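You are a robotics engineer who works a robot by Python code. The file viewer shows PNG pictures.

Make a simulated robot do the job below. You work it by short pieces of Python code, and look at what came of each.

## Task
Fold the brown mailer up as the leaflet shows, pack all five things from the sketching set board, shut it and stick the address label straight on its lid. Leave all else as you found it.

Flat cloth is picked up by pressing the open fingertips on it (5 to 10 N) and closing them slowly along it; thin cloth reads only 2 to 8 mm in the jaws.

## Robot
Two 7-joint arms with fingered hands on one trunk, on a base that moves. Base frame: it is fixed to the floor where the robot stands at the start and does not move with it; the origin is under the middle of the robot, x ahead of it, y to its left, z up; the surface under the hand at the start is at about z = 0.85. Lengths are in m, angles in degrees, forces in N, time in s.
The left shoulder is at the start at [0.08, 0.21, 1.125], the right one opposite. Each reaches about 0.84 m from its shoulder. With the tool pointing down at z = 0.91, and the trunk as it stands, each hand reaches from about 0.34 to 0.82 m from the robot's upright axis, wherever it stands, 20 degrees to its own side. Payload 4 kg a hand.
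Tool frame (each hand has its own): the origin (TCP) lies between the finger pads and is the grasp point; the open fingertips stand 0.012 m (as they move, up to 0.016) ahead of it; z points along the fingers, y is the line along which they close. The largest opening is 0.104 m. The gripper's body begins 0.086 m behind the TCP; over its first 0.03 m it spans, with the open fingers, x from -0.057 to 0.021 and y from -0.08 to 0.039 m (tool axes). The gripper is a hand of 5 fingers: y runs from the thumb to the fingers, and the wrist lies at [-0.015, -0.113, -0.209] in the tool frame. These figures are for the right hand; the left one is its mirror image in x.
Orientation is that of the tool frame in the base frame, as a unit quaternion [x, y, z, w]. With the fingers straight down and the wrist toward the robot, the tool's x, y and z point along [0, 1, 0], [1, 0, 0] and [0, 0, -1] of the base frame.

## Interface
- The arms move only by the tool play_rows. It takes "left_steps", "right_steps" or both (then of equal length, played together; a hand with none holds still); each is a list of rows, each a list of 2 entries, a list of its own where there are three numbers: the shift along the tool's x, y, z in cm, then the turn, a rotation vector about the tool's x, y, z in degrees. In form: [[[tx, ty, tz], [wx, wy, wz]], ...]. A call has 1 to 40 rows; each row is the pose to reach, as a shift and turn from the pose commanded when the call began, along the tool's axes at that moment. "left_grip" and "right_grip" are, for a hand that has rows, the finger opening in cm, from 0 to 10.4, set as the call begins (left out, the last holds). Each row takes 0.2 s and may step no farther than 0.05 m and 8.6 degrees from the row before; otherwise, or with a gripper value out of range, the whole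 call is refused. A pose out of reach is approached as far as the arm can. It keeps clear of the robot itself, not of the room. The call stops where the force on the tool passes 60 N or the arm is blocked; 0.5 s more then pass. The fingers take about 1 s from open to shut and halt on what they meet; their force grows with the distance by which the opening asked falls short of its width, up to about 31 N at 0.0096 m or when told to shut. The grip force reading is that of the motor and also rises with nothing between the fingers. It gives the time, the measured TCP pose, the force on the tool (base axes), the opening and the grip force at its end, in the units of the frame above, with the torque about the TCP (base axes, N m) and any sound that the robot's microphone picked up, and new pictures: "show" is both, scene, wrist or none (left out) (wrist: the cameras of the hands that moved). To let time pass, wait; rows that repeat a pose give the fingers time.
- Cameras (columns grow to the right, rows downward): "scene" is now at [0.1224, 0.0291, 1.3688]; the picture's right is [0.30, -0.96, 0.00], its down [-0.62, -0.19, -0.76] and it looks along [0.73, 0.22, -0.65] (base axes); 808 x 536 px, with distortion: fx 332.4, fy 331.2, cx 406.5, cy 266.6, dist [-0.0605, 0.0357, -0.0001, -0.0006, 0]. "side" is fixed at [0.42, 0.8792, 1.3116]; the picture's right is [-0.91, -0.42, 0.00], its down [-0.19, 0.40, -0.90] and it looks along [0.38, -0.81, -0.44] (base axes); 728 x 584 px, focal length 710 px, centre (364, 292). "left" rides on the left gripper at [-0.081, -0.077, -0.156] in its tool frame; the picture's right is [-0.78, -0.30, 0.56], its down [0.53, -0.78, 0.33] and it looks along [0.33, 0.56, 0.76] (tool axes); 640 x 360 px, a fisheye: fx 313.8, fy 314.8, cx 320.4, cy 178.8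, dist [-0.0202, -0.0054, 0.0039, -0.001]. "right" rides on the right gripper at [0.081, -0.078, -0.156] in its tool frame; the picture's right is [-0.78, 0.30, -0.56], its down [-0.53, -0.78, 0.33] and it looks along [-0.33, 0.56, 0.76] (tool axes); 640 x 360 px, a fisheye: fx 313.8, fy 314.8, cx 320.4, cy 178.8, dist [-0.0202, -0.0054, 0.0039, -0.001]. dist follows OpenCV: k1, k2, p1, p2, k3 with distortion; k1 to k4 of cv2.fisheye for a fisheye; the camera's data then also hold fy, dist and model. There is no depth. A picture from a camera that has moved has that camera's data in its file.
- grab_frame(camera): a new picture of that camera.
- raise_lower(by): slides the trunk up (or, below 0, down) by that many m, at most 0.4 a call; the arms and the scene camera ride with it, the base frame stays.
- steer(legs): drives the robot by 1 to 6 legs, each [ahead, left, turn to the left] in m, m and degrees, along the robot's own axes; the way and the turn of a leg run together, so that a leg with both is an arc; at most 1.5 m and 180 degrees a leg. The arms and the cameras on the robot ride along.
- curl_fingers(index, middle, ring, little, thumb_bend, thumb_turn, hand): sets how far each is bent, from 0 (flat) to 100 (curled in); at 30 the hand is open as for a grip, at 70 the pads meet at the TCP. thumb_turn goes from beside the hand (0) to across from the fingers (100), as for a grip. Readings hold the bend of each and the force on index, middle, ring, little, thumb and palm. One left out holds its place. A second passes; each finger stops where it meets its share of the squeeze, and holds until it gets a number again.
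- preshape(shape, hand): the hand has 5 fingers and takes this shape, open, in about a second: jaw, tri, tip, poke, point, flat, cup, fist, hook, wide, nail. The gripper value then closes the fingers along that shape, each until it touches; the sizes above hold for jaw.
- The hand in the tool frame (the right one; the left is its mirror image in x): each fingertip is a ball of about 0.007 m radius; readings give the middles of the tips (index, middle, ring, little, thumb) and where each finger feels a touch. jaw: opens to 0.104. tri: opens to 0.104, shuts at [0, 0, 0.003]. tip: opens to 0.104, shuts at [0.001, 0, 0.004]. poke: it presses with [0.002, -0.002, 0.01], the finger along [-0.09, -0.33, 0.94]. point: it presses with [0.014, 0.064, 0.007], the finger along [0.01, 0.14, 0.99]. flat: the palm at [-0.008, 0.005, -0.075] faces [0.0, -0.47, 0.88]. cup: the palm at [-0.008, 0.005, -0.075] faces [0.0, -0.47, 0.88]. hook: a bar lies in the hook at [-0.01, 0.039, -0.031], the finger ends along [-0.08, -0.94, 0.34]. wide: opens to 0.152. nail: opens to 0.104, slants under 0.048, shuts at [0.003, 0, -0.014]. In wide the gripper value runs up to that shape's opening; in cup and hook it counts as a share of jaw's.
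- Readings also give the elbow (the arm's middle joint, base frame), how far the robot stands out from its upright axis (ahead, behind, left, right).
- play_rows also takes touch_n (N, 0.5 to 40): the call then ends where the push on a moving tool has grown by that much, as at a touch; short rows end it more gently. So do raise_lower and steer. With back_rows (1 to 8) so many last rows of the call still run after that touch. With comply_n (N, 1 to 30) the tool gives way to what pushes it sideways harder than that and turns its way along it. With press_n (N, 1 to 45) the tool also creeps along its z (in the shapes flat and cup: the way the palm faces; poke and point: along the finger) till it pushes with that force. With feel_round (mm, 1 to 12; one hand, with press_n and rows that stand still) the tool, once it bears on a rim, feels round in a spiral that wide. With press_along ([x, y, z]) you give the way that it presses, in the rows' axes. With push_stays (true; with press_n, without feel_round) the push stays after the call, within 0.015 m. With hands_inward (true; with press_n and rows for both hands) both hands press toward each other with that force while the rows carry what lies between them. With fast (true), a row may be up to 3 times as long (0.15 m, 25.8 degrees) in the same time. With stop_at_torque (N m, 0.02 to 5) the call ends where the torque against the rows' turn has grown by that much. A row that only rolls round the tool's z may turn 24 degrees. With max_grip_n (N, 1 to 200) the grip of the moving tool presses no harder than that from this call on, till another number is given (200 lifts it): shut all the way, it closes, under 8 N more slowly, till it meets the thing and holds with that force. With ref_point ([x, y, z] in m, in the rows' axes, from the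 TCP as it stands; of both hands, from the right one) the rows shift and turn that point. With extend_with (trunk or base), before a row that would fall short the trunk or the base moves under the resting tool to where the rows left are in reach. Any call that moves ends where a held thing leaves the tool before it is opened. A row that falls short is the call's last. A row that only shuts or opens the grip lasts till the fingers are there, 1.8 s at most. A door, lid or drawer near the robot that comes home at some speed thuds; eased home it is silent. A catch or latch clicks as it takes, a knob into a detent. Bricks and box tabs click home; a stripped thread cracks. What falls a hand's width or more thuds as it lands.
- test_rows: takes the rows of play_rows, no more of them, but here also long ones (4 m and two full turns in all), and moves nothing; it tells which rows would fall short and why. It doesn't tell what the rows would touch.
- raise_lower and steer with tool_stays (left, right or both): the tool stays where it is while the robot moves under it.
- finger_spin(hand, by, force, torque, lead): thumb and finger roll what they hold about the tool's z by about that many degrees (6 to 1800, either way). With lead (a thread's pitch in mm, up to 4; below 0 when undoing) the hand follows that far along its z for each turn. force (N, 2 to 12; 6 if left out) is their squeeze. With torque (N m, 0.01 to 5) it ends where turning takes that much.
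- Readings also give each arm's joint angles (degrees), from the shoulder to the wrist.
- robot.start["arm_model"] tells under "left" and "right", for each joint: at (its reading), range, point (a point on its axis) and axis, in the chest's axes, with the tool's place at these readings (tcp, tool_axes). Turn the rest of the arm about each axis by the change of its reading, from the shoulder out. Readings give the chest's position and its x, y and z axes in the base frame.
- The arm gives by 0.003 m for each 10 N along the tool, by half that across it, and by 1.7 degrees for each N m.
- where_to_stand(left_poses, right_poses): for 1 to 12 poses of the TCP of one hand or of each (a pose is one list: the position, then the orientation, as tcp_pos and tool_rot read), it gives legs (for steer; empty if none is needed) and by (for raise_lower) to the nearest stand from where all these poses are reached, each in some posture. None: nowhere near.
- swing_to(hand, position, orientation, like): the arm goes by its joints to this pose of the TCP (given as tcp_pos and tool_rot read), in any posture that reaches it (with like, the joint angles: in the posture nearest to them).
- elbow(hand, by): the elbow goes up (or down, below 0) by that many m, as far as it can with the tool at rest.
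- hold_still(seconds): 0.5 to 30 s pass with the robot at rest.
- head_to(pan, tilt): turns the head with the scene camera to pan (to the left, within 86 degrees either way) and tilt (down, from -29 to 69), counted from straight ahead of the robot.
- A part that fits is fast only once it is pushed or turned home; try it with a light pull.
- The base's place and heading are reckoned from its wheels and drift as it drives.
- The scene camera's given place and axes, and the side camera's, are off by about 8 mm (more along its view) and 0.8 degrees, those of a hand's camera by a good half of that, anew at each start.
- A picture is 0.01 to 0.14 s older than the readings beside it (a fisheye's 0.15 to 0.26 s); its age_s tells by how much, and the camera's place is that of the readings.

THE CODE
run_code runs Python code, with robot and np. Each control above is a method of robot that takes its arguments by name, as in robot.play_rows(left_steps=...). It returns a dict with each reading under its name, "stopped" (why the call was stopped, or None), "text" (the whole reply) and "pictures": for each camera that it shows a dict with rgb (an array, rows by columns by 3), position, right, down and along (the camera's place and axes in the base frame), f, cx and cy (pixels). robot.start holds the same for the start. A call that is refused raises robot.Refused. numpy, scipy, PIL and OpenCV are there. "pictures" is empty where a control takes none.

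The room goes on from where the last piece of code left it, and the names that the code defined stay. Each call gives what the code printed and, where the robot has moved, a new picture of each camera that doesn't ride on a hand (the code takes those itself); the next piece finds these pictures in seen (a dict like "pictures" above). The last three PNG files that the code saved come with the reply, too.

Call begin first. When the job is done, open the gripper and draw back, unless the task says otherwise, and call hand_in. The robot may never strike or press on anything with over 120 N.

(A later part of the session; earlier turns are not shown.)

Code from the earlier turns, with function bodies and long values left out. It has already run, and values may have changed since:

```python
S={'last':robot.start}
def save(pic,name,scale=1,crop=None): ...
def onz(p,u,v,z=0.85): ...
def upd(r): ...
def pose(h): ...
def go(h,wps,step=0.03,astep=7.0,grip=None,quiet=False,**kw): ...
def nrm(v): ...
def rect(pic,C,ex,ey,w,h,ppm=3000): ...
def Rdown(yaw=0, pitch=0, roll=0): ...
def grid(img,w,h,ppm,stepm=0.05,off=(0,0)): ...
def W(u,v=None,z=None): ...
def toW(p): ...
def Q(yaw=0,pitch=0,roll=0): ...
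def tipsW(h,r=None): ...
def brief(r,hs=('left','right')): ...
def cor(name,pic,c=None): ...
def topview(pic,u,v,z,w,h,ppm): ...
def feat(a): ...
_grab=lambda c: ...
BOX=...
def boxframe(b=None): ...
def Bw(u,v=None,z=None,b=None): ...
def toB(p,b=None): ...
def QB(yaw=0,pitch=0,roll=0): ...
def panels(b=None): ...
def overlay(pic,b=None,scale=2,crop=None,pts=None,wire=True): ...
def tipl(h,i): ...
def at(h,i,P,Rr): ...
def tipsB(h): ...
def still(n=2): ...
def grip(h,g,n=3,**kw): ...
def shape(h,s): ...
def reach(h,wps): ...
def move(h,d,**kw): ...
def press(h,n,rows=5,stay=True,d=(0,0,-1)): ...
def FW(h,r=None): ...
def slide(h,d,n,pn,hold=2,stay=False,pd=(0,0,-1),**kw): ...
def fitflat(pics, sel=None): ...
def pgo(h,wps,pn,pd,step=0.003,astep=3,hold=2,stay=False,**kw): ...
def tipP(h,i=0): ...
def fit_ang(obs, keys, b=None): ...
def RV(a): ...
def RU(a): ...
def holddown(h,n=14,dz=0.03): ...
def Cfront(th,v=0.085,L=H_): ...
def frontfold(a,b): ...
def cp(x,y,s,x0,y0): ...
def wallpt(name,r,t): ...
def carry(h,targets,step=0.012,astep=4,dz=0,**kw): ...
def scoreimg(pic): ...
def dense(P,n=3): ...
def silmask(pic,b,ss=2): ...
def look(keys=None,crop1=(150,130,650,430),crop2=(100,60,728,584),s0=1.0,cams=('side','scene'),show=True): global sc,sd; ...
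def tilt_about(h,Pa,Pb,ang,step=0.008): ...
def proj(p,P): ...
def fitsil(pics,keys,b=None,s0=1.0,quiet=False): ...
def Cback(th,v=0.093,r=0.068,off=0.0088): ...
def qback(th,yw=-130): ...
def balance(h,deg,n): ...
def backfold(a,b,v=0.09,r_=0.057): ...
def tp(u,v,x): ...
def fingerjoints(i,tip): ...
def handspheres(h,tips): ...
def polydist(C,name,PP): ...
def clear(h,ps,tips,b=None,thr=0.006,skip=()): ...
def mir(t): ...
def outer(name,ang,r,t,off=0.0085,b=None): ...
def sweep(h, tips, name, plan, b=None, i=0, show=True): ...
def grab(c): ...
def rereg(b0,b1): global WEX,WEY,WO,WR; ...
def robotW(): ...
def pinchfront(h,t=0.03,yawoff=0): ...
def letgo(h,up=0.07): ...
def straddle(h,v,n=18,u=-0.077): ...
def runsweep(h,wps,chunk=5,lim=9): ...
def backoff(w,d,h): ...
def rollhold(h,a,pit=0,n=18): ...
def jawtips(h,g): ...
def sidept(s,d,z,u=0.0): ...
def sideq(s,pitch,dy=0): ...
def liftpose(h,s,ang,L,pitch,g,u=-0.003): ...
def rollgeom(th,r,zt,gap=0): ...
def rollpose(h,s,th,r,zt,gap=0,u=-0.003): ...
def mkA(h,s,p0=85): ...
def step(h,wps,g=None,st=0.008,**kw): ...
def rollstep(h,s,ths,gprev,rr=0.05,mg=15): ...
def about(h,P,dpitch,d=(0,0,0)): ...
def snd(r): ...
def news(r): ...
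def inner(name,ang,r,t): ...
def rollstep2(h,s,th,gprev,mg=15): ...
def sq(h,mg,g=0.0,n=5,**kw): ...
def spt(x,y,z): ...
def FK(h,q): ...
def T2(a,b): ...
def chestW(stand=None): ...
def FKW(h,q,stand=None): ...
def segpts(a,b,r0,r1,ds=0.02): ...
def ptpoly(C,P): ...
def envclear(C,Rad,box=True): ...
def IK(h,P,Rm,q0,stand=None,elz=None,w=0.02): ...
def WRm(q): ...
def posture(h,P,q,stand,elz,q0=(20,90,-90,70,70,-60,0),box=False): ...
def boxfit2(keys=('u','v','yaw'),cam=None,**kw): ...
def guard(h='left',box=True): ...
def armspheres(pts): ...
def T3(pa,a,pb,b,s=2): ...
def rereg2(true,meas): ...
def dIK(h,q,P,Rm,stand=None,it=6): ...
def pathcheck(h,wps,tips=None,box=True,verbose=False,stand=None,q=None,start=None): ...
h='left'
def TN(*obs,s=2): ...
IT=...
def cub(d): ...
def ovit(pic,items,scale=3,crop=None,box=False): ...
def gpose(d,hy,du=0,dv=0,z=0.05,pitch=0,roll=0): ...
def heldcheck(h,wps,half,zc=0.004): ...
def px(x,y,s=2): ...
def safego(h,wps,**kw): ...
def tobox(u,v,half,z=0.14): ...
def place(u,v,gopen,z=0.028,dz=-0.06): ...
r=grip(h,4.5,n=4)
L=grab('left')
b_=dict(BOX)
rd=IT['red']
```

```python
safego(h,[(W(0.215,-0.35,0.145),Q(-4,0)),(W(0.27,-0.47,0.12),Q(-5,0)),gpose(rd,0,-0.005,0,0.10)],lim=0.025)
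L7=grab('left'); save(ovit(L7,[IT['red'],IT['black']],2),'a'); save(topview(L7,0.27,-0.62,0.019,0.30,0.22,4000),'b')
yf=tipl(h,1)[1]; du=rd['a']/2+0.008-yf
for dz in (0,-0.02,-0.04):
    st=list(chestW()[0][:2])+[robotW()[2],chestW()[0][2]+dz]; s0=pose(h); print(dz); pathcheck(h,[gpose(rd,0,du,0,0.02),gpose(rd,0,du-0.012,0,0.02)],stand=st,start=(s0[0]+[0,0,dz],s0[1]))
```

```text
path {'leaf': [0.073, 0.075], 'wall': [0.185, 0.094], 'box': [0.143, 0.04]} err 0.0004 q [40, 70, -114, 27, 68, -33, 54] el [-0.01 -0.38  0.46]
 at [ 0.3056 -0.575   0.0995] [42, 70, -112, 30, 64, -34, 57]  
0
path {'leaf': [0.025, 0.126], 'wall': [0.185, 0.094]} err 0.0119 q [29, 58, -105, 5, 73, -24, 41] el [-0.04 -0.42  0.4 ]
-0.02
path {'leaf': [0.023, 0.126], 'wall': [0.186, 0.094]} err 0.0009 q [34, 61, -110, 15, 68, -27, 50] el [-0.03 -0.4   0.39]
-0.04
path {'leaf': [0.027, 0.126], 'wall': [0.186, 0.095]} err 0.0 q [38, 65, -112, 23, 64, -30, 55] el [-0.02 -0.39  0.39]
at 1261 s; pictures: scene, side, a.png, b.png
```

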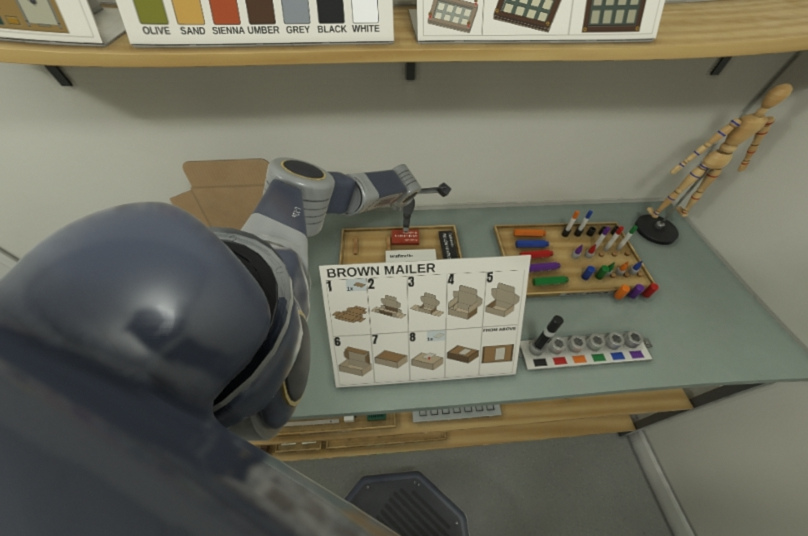

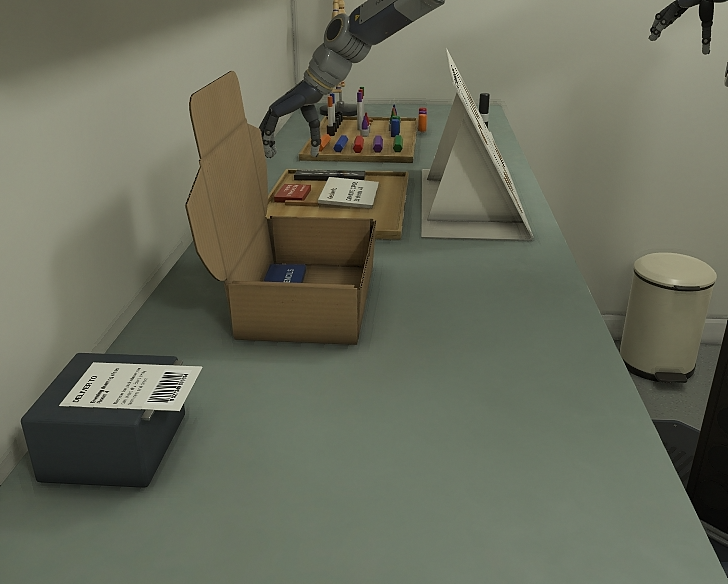

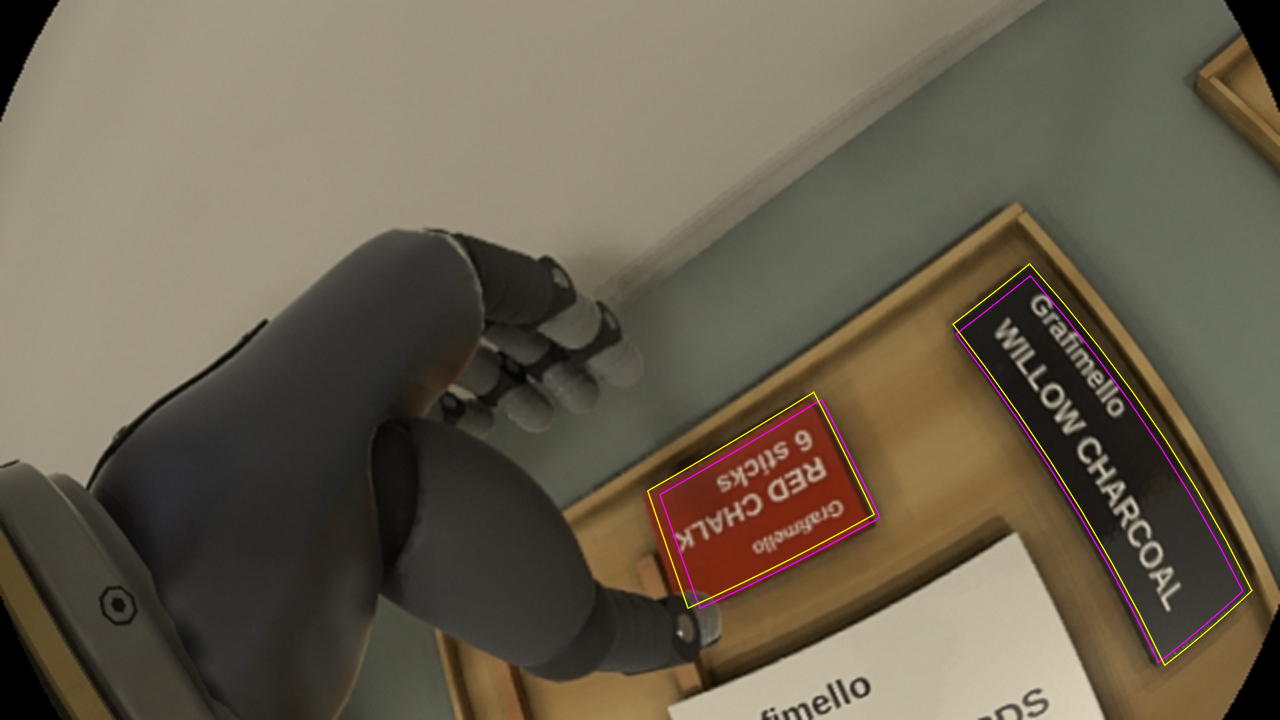

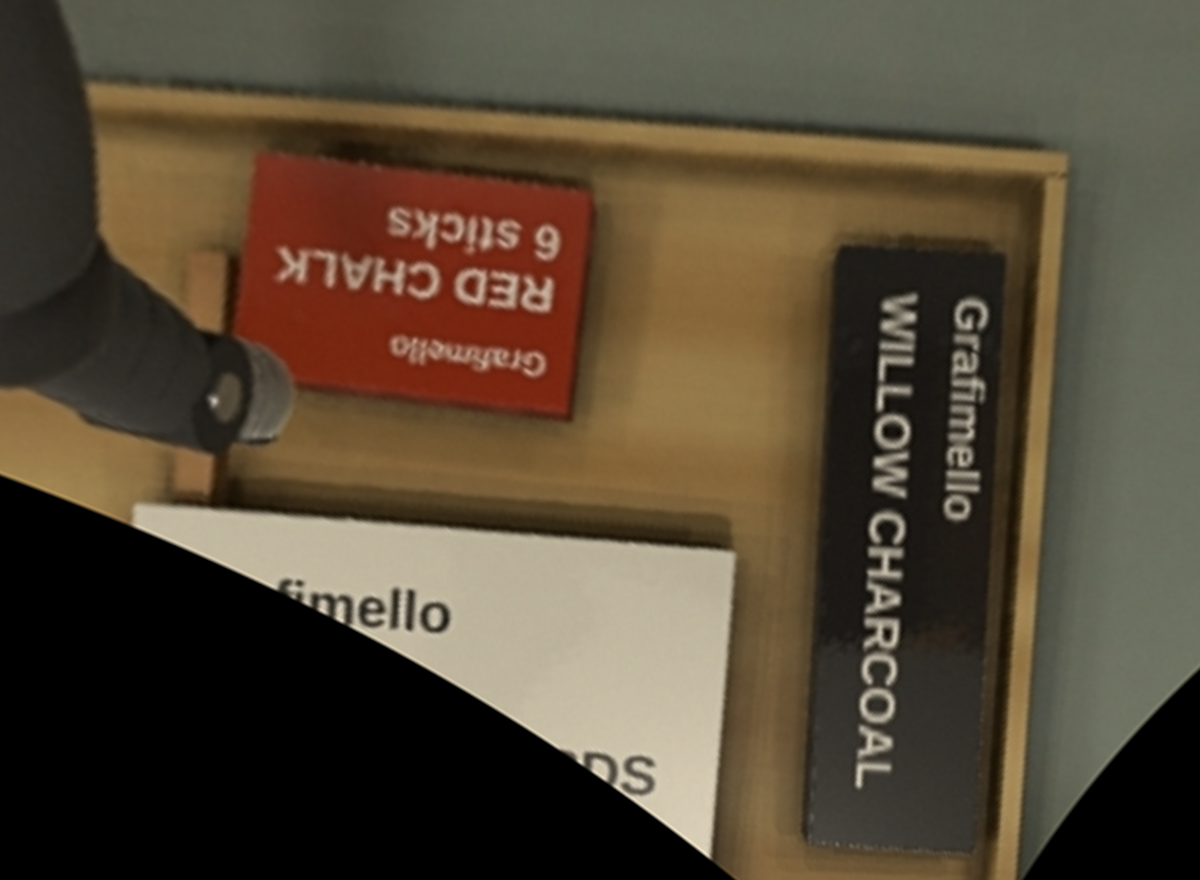

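```python
rd.update(u=0.309,v=-0.574,yaw=-5.9,a=0.056,b=0.084,z0=0.008,z1=0.019)
grip(h,6.3,n=3); upd(robot.raise_lower(by=-0.04))
r=upd(robot.elbow(hand=h,by=0.03)); print(np.round(r['left_joint angles']),guard())
yf=tipl(h,1)[1]; du=rd['a']/2+0.008-yf; print(yf,tipl(h,4))
pathcheck(h,[gpose(rd,0,du,0,0.02),gpose(rd,0,du-0.009,0,0.02)])
```

```text
[  39.   74. -131.   30.   81.  -28.   59.] {'leaf': (np.float64(0.078), np.float64(0.134)), 'wall': (np.float64(0.187), np.float64(0.095))}
0.0394 [ 0.0006 -0.0404  0.0032]
path {'leaf': [0.037, 0.131], 'wall': [0.185, 0.094]} err 0.0 q [35, 67, -130, 21, 83, -26, 56] el [-0.01 -0.41  0.41]
at 1265 s; pictures: scene, side
```

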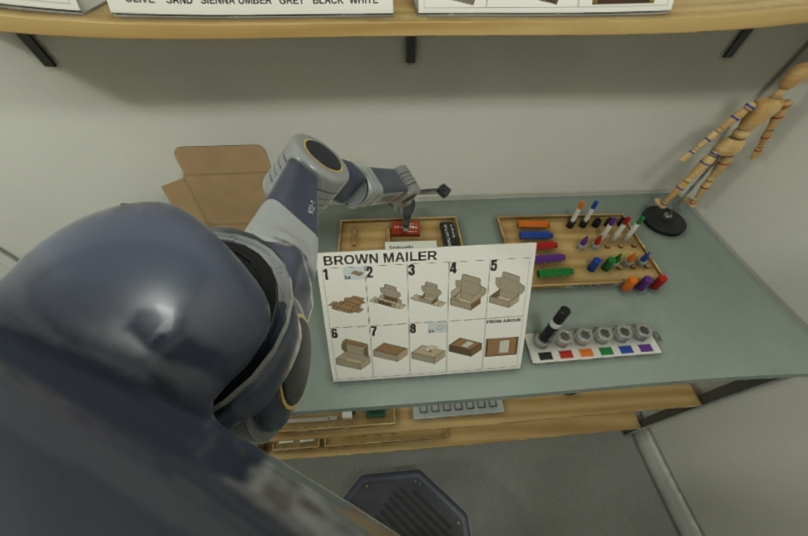

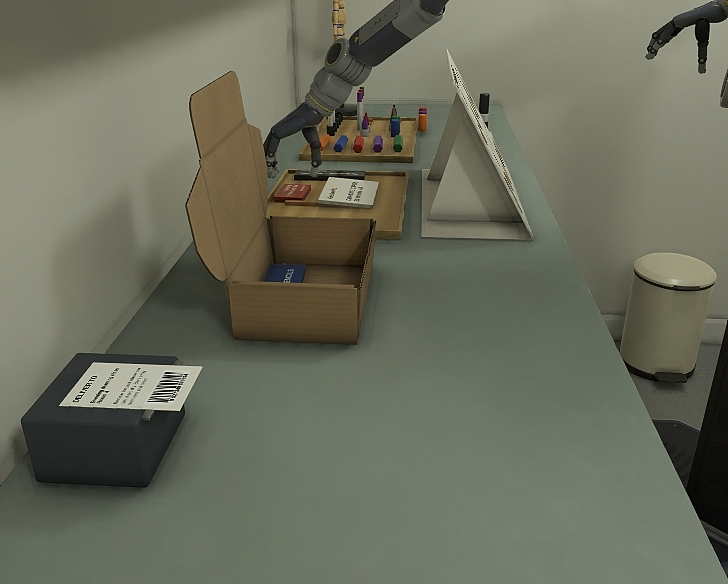

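```python
safego(h,[gpose(rd,0,du,-0.002,0.04)],lim=0.025)
r=go(h,[gpose(rd,0,du,-0.002,0.021)],step=0.003,touch_n=2.0); print(tipsW(h)[[1,4]],r.get('left_touch'),guard())
z=toW(pose(h)[0])[2]
r=go(h,[gpose(rd,0,du-0.009,-0.002,z)],step=0.003,touch_n=4.0)
r=move(h,[0,0,-0.009],step=0.002,touch_n=2.0); print(tipsW(h),r.get('left_touch'),guard())
L=grab('left'); save(ovit(L,[rd],2),'a')
```

```text
path {'leaf': [0.058, 0.135], 'wall': [0.185, 0.094]} err 0.0 q [36, 69, -128, 22, 84, -27, 53] el [-0.01 -0.4   0.42]
 at [ 0.3066 -0.5748  0.0402] [37, 70, -128, 23, 83, -28, 54]  
t=1268.1 stop=stopped in row 7 (left hand): the force on the tool changed by as much as was asked; the commanded pose now lies on the row's line, as far along as the tool got
 left: tcpW=[ 0.3048 -0.576   0.0235] F=[ 0.1 -0.1  1.9] w=0.0632 ff=[0.0, 1.3, 0.0, 0.1, 0.0, 0.0] q=[35, 66, -120, 18, 78, -27, 51] elW=[-0.02 -0.41  0.4 ]
[[ 0.343  -0.568   0.0193]
 [ 0.2647 -0.5713  0.0202]] [None, [0.0079, 0.0433, 0.0067], None, None, None] {'leaf': (np.float64(0.039), np.float64(0.138)), 'wall': (np.float64(0.187), np.float64(0.097))}
t=1269.2 stop=None
 left: tcpW=[ 0.2969 -0.5762  0.0233] F=[ 0.1 -0.4 -0.2] w=0.0634 ff=[0.0, 0.1, 0.0, 0.1, 0.0, 0.0] q=[38, 67, -123, 24, 74, -27, 57] elW=[-0.01 -0.39  0.41]
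t=1270.7 stop=stopped in row 5 (left hand): the force on the tool changed by as much as was asked; the commanded pose now lies on the row's line, as far along as the tool got
 left: tcpW=[ 0.2975 -0.5749  0.0203] F=[-0.  -0.3  0.9] w=0.0634 ff=[0.0, 0.9, 0.0, 0.0, 0.1, 0.0] q=[37, 66, -122, 22, 75, -27, 56] elW=[-0.01 -0.39  0.41]
[[ 0.3355 -0.5853  0.0165]
 [ 0.3365 -0.5683  0.0161]
 [ 0.3403 -0.5515  0.0198]
 [ 0.3429 -0.5362  0.032 ]
 [ 0.2574 -0.5703  0.0171]] [None, [0.0084, 0.0382, 0.0128], None, None, None] {'leaf': (np.float64(0.039), np.float64(0.132)), 'wall': (np.float64(0.195), np.float64(0.103))}
at 1271 s; pictures: scene, side, a.png
```

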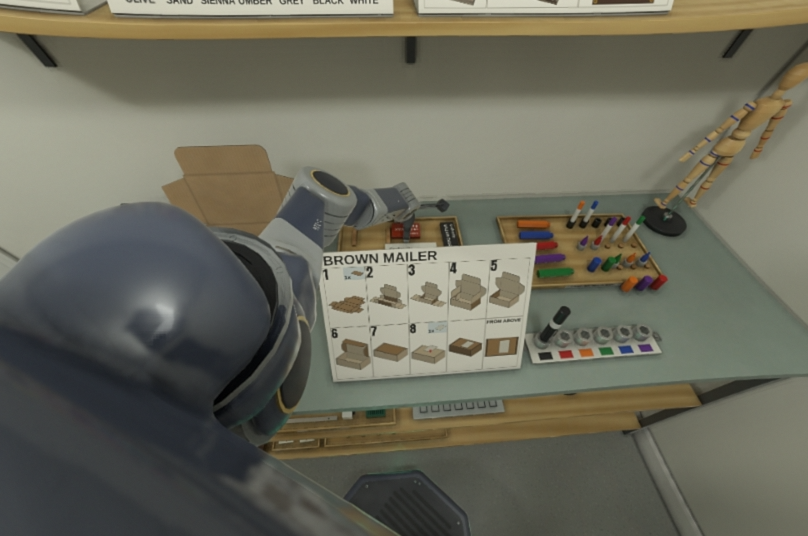

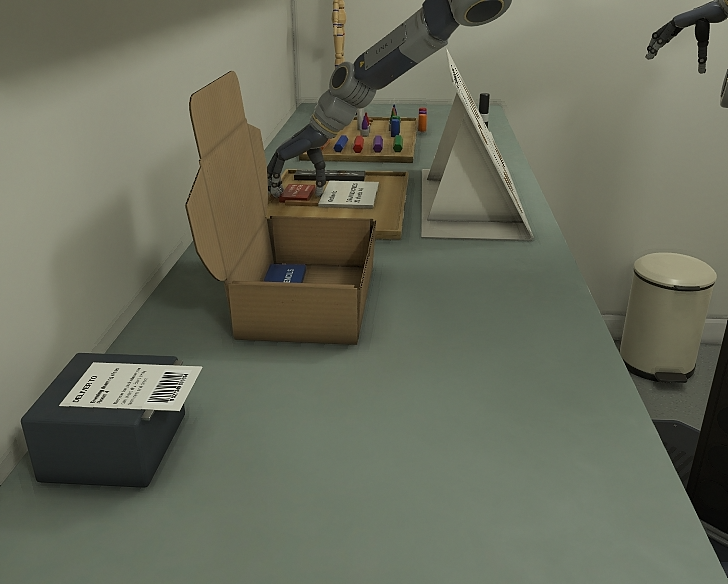

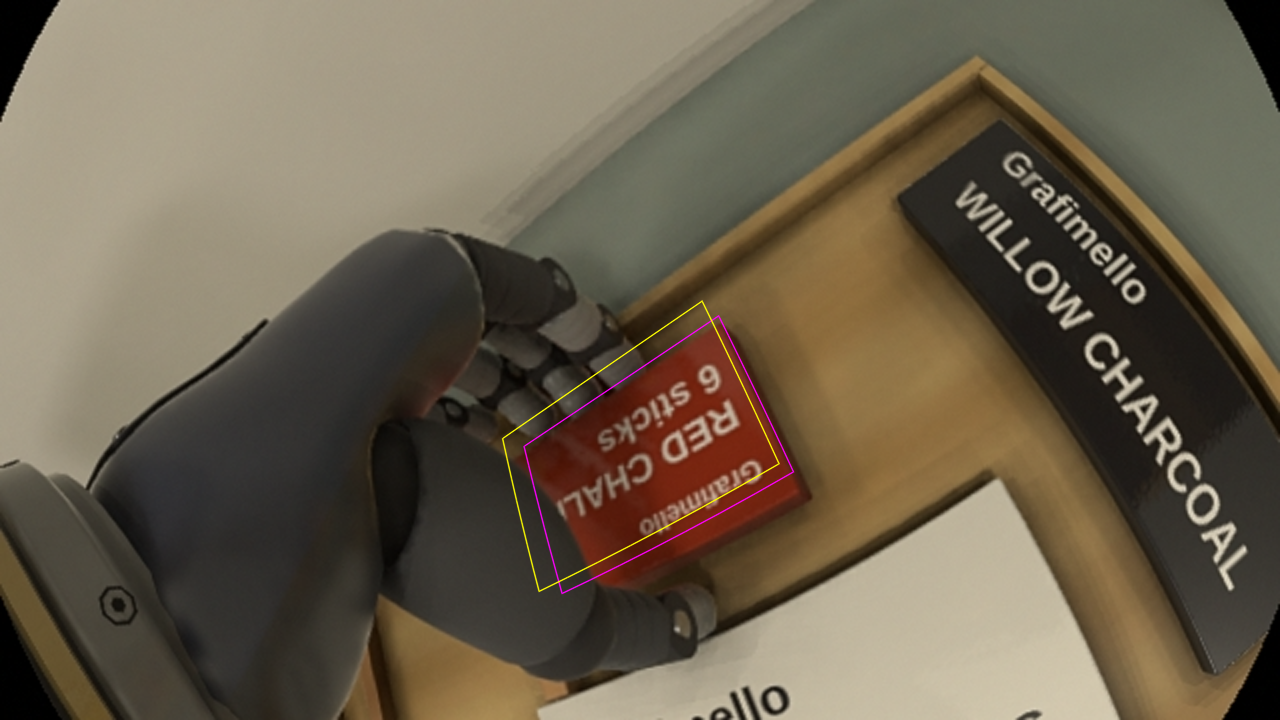

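```python
h='left'
print(pose(h))
import inspect
print(IT)
print(BOX)
```

```text
(array([ 1.1011, -0.2894,  0.8703]), Rotation.from_matrix(array([[-0.3129,  0.9498,  0.0025],
                            [ 0.9498,  0.3129, -0.0068],
                            [-0.0072,  0.0003, -1.    ]])))
{'blue': {'u': 0.202, 'v': -0.4555, 'yaw': -5.5, 'a': 0.185, 'b': 0.054, 'z0': 0.011, 'z1': 0.021}, 'green': {'u': 0.3243, 'v': -0.472, 'yaw': -4.6, 'a': 0.04, 'b': 0.0585, 'z0': 0.011, 'z1': 0.021}, 'red': {'u': 0.309, 'v': -0.574, 'yaw': -5.9, 'a': 0.056, 'b': 0.084, 'z0': 0.008, 'z1': 0.019}, 'black': {'u': 0.2425, 'v': -0.697, 'yaw': -2.5, 'a': 0.15, 'b': 0.04, 'z0': 0.011, 'z1': 0.021}}
{'u': 0.2362, 'v': -0.1278, 'yaw': -4.4, 'z': 0.0015, 'roll': 0, 'pitch': 0, 'front': 84.5, 'back': 85.5, 'lid': 0, 'tuck': 0, 'eFL': 90, 'eFR': 90, 'eBL': 90, 'eBR': 90, 'sL': 90, 'sR': 90, 'tL': 90, 'tR': 90, 'iL': 90, 'iR': 90, 'dL': 0, 'dR': 0}
at 1271 s; pictures: none, as the robot has not moved
```

```python
move(h,[0,0,0.0008],quiet=True)
r=sq(h,11,g=3,n=8)
print(tipsW(h), r.get('left_touch'))
pl=grab('left'); save(pl,'a',scale=2)
ps=grab('side'); save(ps,'b',scale=1.5)
```

```text
11 0.0502 0.0669 [6.0, 3.1, 1.2, 0.0, 10.3, 0.0] [ 0.26 -0.02  0.07] None
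[[ 0.328  -0.5834  0.0166]
 [ 0.3299 -0.5668  0.0156]
 [ 0.3318 -0.5514  0.02  ]
 [ 0.3289 -0.534   0.033 ]
 [ 0.2621 -0.5722  0.0171]] [[-0.0058, 0.0279, 0.0041], [0.0116, 0.0273, 0.0037], [0.0275, 0.0267, 0.0006], None, [-0.0001, -0.0282, 0.0031]]
at 1274 s; pictures: scene, side, a.png, b.png
```

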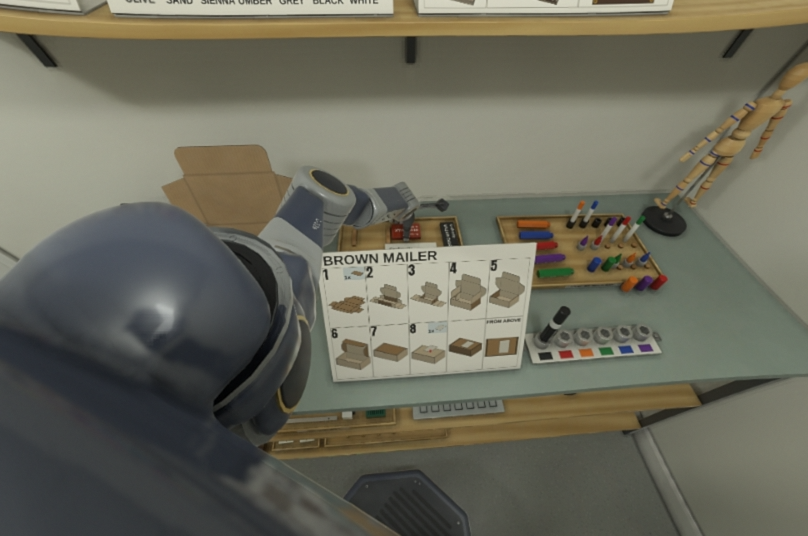

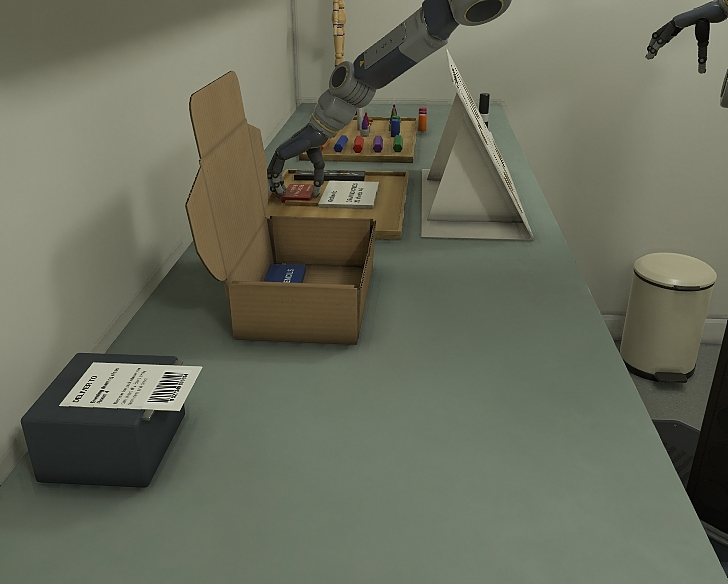

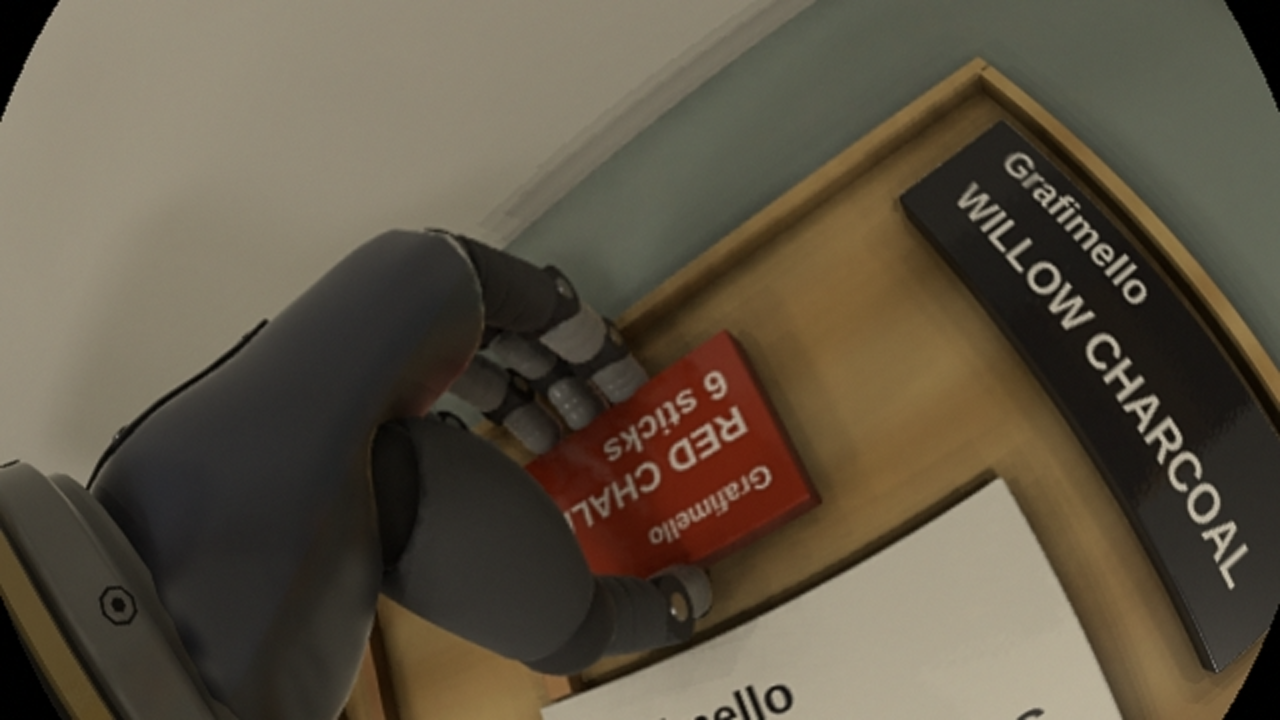

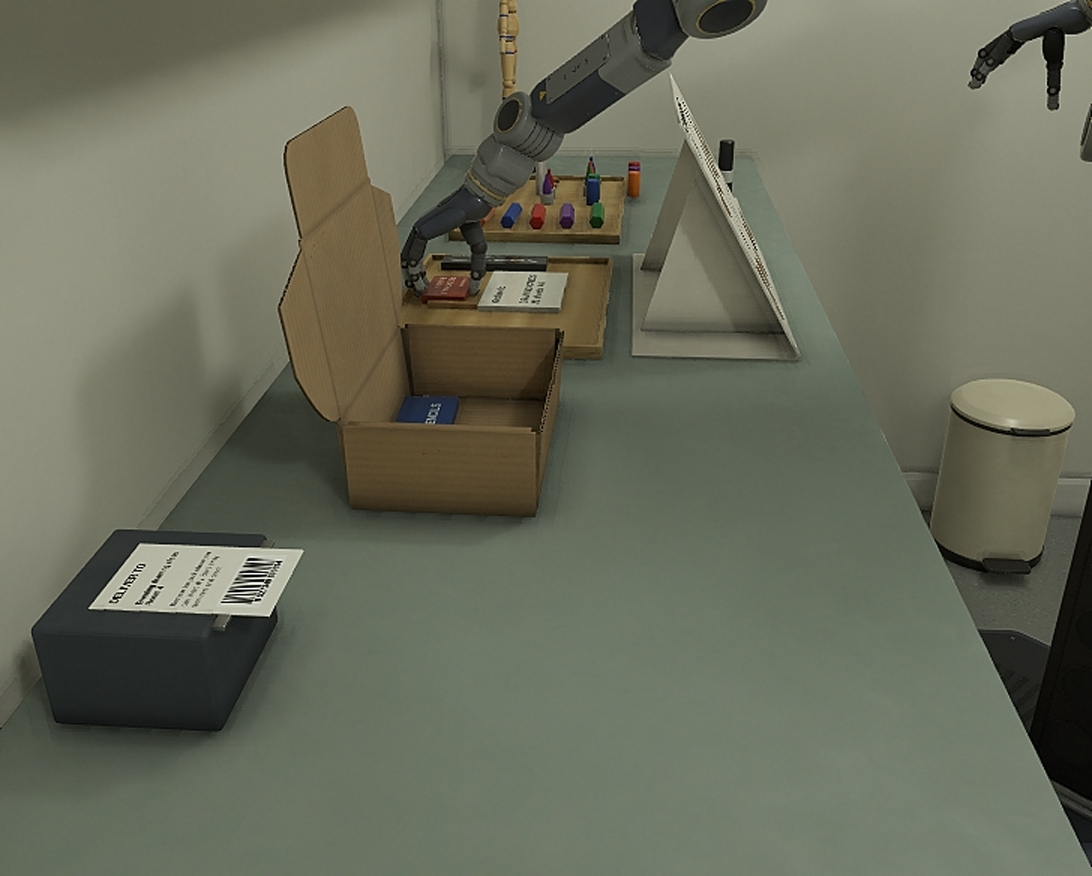

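```python
r=move(h,[0,0,0.035],step=0.005,touch_n=4); 
print(r[h+'_finger forces'],r[h+'_grip_width'])
upd(robot.raise_lower(by=0.04)); brief(S['last'],['left']); print(chestW())
pl=grab('left'); save(pl,'a',scale=2)
```

```text
t=1275.5 stop=None
 left: tcpW=[ 0.296  -0.5734  0.0559] F=[0.3 0.2 0.1] w=0.0499 ff=[5.6, 3.5, 1.7, 0.0, 10.9, 0.0] q=[42, 72, -123, 33, 70, -31, 62] elW=[-0.   -0.37  0.43]
[5.6, 3.5, 1.7, 0.0, 10.9, 0.0] 0.0499
t=1276.7 stop=None
 left: tcpW=[ 0.2968 -0.5749  0.0945] F=[ 0.4  0.5 -0.8] w=0.0501 ff=[5.8, 3.0, 1.6, 0.0, 10.5, 0.0] q=[41, 73, -124, 33, 71, -30, 62] elW=[-0.   -0.37  0.47]
(array([-0.4948, -0.4469,  0.5529]), array([[ 0.6743,  0.7385,  0.0023],
       [-0.7385,  0.6743, -0.0012],
       [-0.0025, -0.0009,  1.    ]]))
at 1277 s; pictures: scene, side, a.png
```

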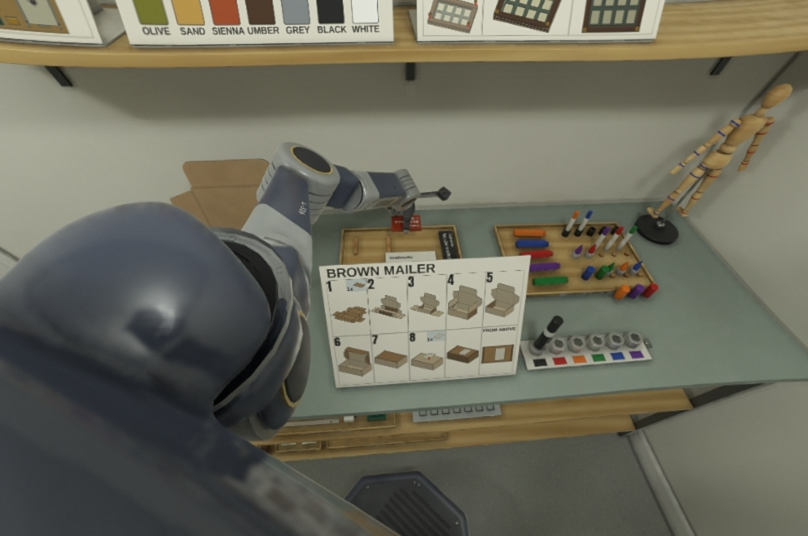

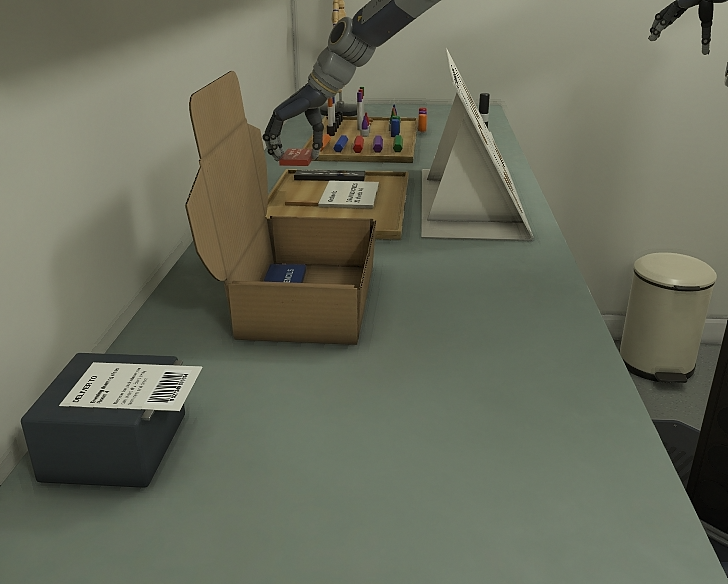

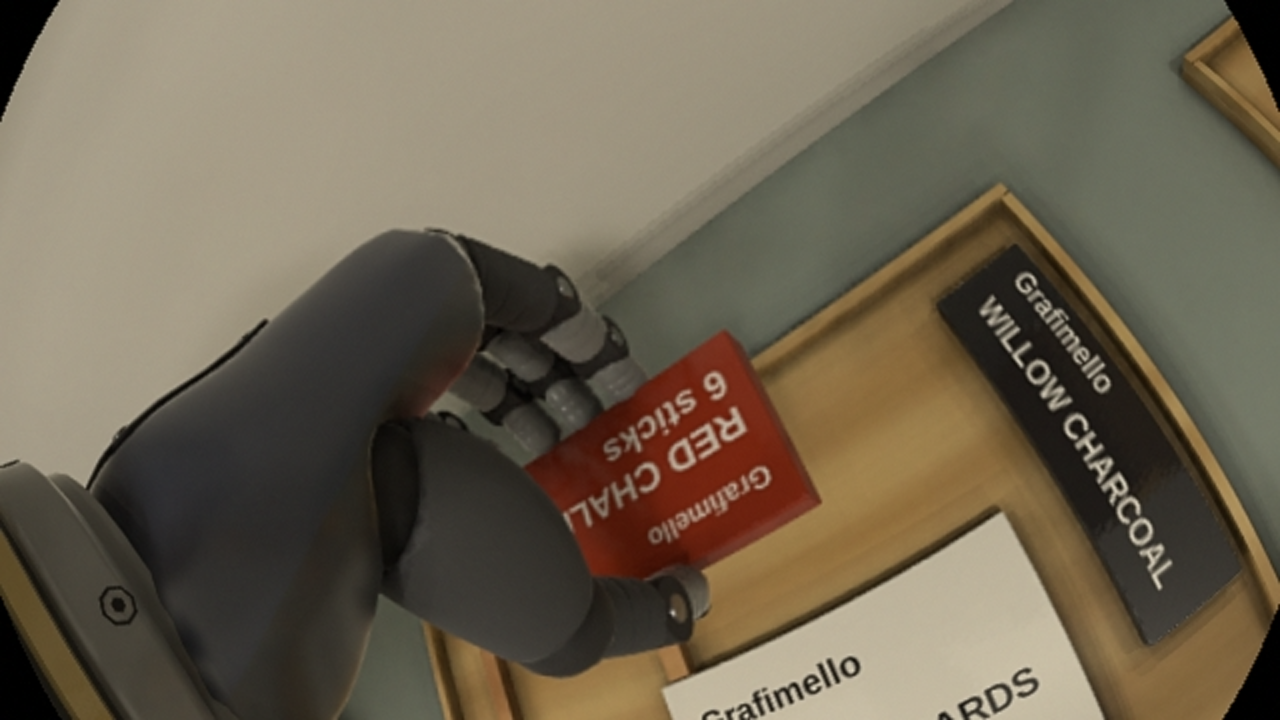

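```python
safego(h,[(W(0.27,-0.47,0.12),Q(-4,0))],lim=0.015)
tobox(-0.03,-0.04,(0.042,0.028))
pl=grab('left'); save(overlay(pl,scale=2),'a')
print(chestW()[0])
```

```text
path {} err 0.0 q [61, 82, -131, 58, 58, -29, 76] el [-0.   -0.28  0.52]
 at [ 0.2709 -0.4689  0.1221] [64, 78, -122, 58, 53, -34, 71]  
held {'box': np.float64(0.052)}
path {'leaf': [0.078, 0.08], 'box': [0.139, 0.037]} err 0.0001 q [104, 85, -131, 65, 103, -14, 2] el [-0.14 -0.1   0.54]
 at [ 0.201  -0.1657  0.1397] [105, 86, -131, 66, 101, -14, 5]  
[-0.4967 -0.4432  0.5543]
at 1282 s; pictures: scene, side, a.png
```

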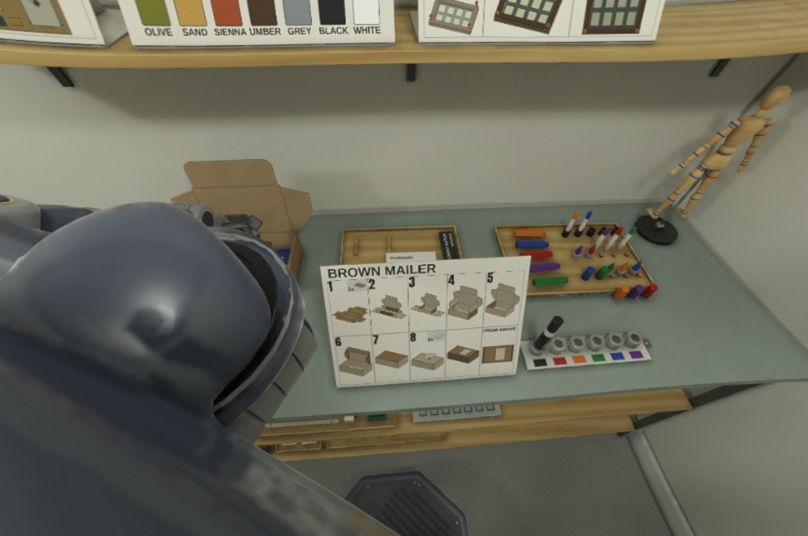

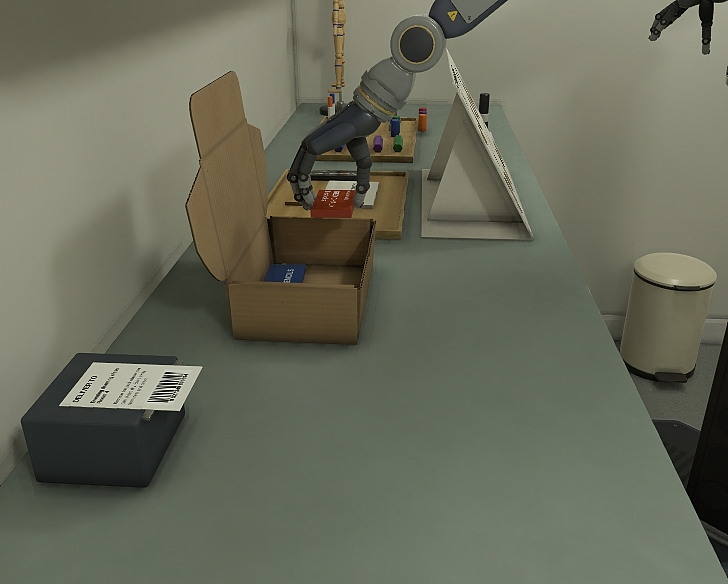

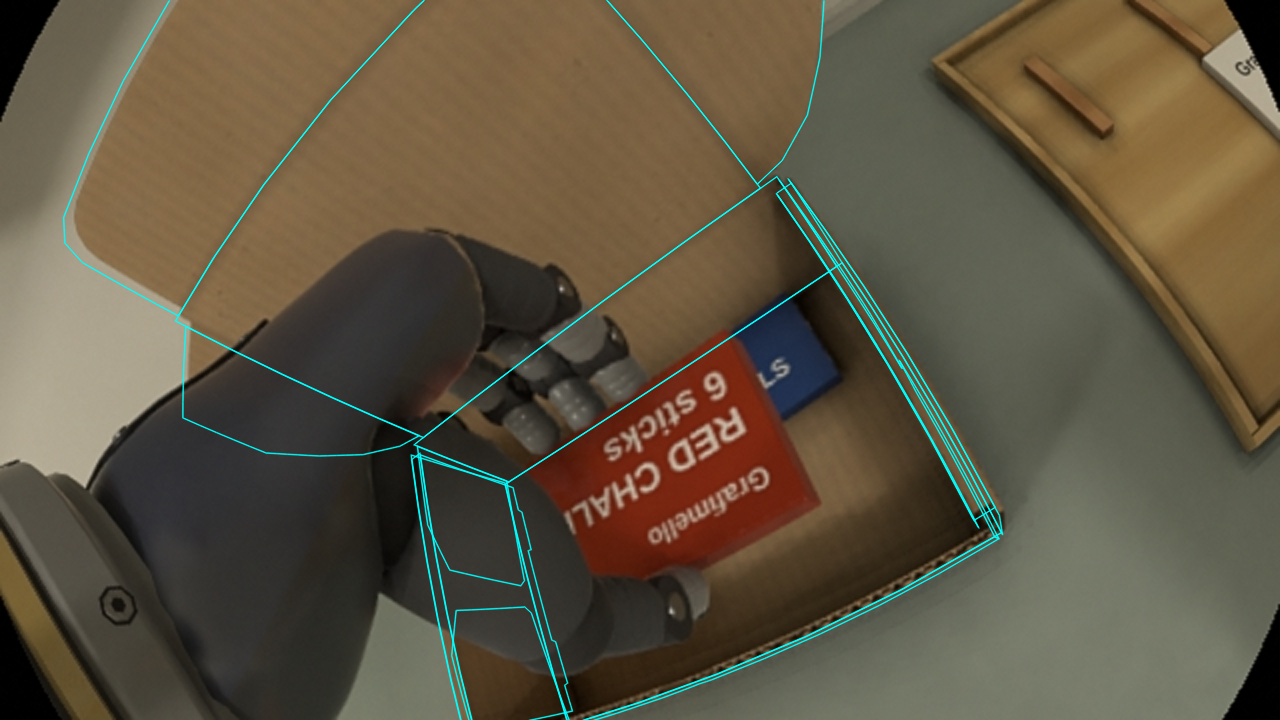

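```python
p,q=pose(h)
for uv in [(724,333),(820,502),(527,466)]:
    X=onz(pl,uv[0]/2,uv[1]/2,p[2]-0.0015); print(toB(X))
for uv in [(788,297),(842,376),(785,417)]:
    X=onz(pl,uv[0]/2,uv[1]/2,W(0,0,0.014)[2]); print('blue',toB(X))
print(toB(p)); print(tipsB(h))
for u in (-0.034,-0.03,-0.026):
  print(u, clear(h,(Bw(u,-0.04,0.02),QB(0,0)),np.array(S['last'][h+'_fingertips']),BOX,0.012))
```

```text
[-0.0061 -0.0822  0.1367]
[-0.0626 -0.086   0.1367]
[-0.0072 -0.0035  0.1367]
blue [ 0.0722 -0.0912  0.0125]
blue [ 0.0189 -0.095   0.0125]
blue [ 0.0165 -0.0616  0.0125]
[-0.0322 -0.0405  0.1382]
[[ 0.0001 -0.0459  0.1342]
 [ 0.0004 -0.0299  0.1342]
 [ 0.0006 -0.013   0.1381]
 [-0.0041  0.0032  0.151 ]
 [-0.0661 -0.0408  0.1359]]
-0.034 ['base/index3:8', 'front/thumb2:2', 'table/index3:11']
-0.03 ['base/index3:8', 'front/thumb2:6', 'table/index3:11']
-0.026 ['base/index3:8', 'front/thumb2:10', 'table/index3:11']
at 1282 s; pictures: none, as the robot has not moved
```

```python
r=place(-0.028,-0.042,6.0)
pl=grab('left'); save(overlay(pl,scale=2),'a')
```

```text
path {'box': [0.065, 0.01]} err 0.0 q [102, 76, -129, 57, 103, -13, -3] el [-0.13 -0.11  0.43]
 at [ 0.2069 -0.1681  0.0298] [103, 76, -129, 57, 102, -13, -3]  
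t=1287.7 stop=stopped in row 7 (left hand): the force on the tool changed by as much as was asked; the commanded pose now lies on the row's line, as far along as the tool got
 left: tcpW=[ 0.2053 -0.1663  0.0165] F=[ 0.5 -0.3  0.5] w=0.05 ff=[5.4, 3.7, 1.9, 0.0, 10.7, 0.0] q=[103, 73, -127, 55, 102, -14, -6] elW=[-0.14 -0.11  0.42]
[[ 0.0034 -0.0304  0.0116]
 [-0.0618 -0.041   0.0126]] [[-0.0072, 0.0269, 0.0043], [0.0108, 0.0273, 0.0028], [0.0284, 0.0269, 0.0015], None, [0.0, -0.0289, 0.0038]]
at 1288 s; pictures: scene, side, a.png
```

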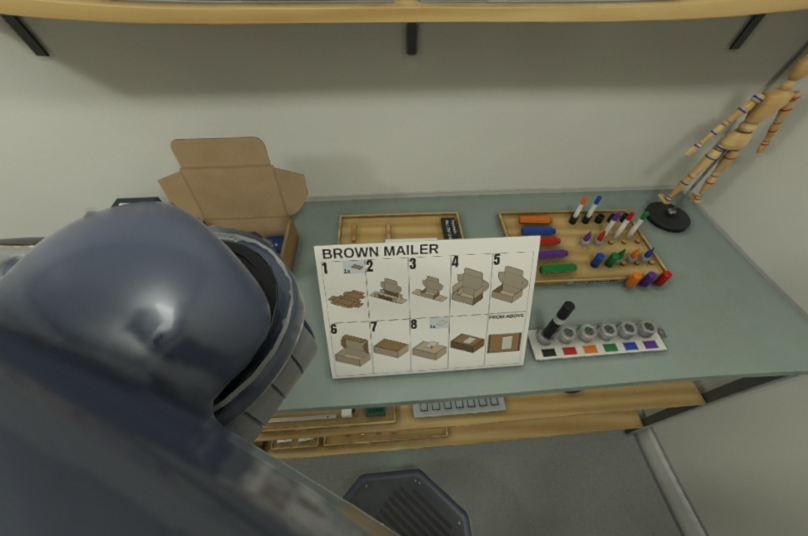

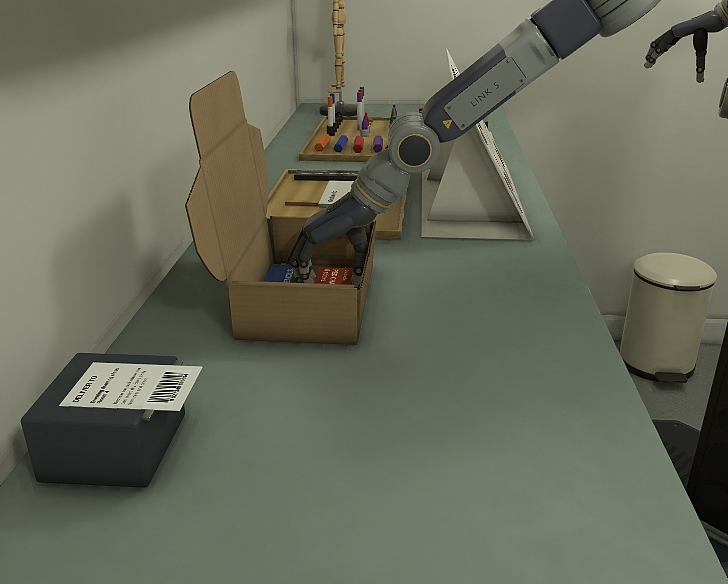

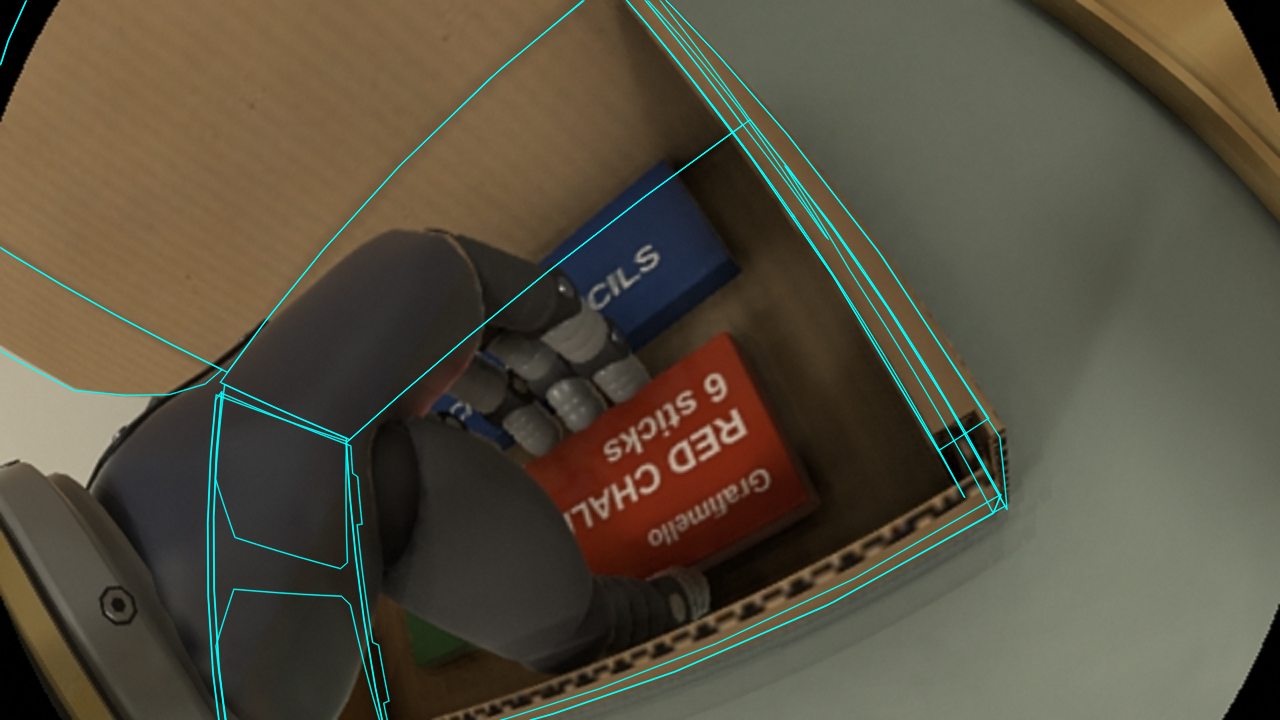

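```python
grip(h,5.9,5)
r=move(h,[0,0,0.03],step=0.006,touch_n=3)
print(r[h+'_finger forces'])
r=safego(h,[(Bw(-0.028,-0.042,0.12),QB(0,0))],lim=0.0,step=0.012,touch_n=4)
upd(robot.raise_lower(by=0.07))
safego(h,[(Bw(-0.05,-0.02,0.19),QB(0,0))],lim=0.0,step=0.012)
pl=grab('left'); save(overlay(pl,scale=2),'a')
print(chestW()[0])
```

```text
t=1291.7 stop=None
 left: tcpW=[ 0.2052 -0.1676  0.0468] F=[-0.6  0.5  0.3] w=0.0601 ff=[0.1, 0.0, 0.0, 0.0, 0.0, 0.1] q=[104, 79, -129, 60, 100, -14, 1] elW=[-0.14 -0.11  0.45]
[0.1, 0.0, 0.0, 0.0, 0.0, 0.1]
path {'box': [0.101, 0.011]} err 0.0 q [106, 90, -128, 70, 100, -18, 6] el [-0.15 -0.1   0.51]
 at [ 0.2053 -0.1674  0.1205] [106, 90, -128, 70, 100, -18, 7]  
path {'box': [0.178, 0.078]} err 0.0 q [107, 95, -136, 71, 123, -13, -11] el [-0.15 -0.1   0.6 ]
 at [ 0.184  -0.1434  0.192 ] [107, 95, -137, 72, 126, -12, -14]  
[-0.4956 -0.4428  0.5659]
at 1298 s; pictures: scene, side, a.png
```

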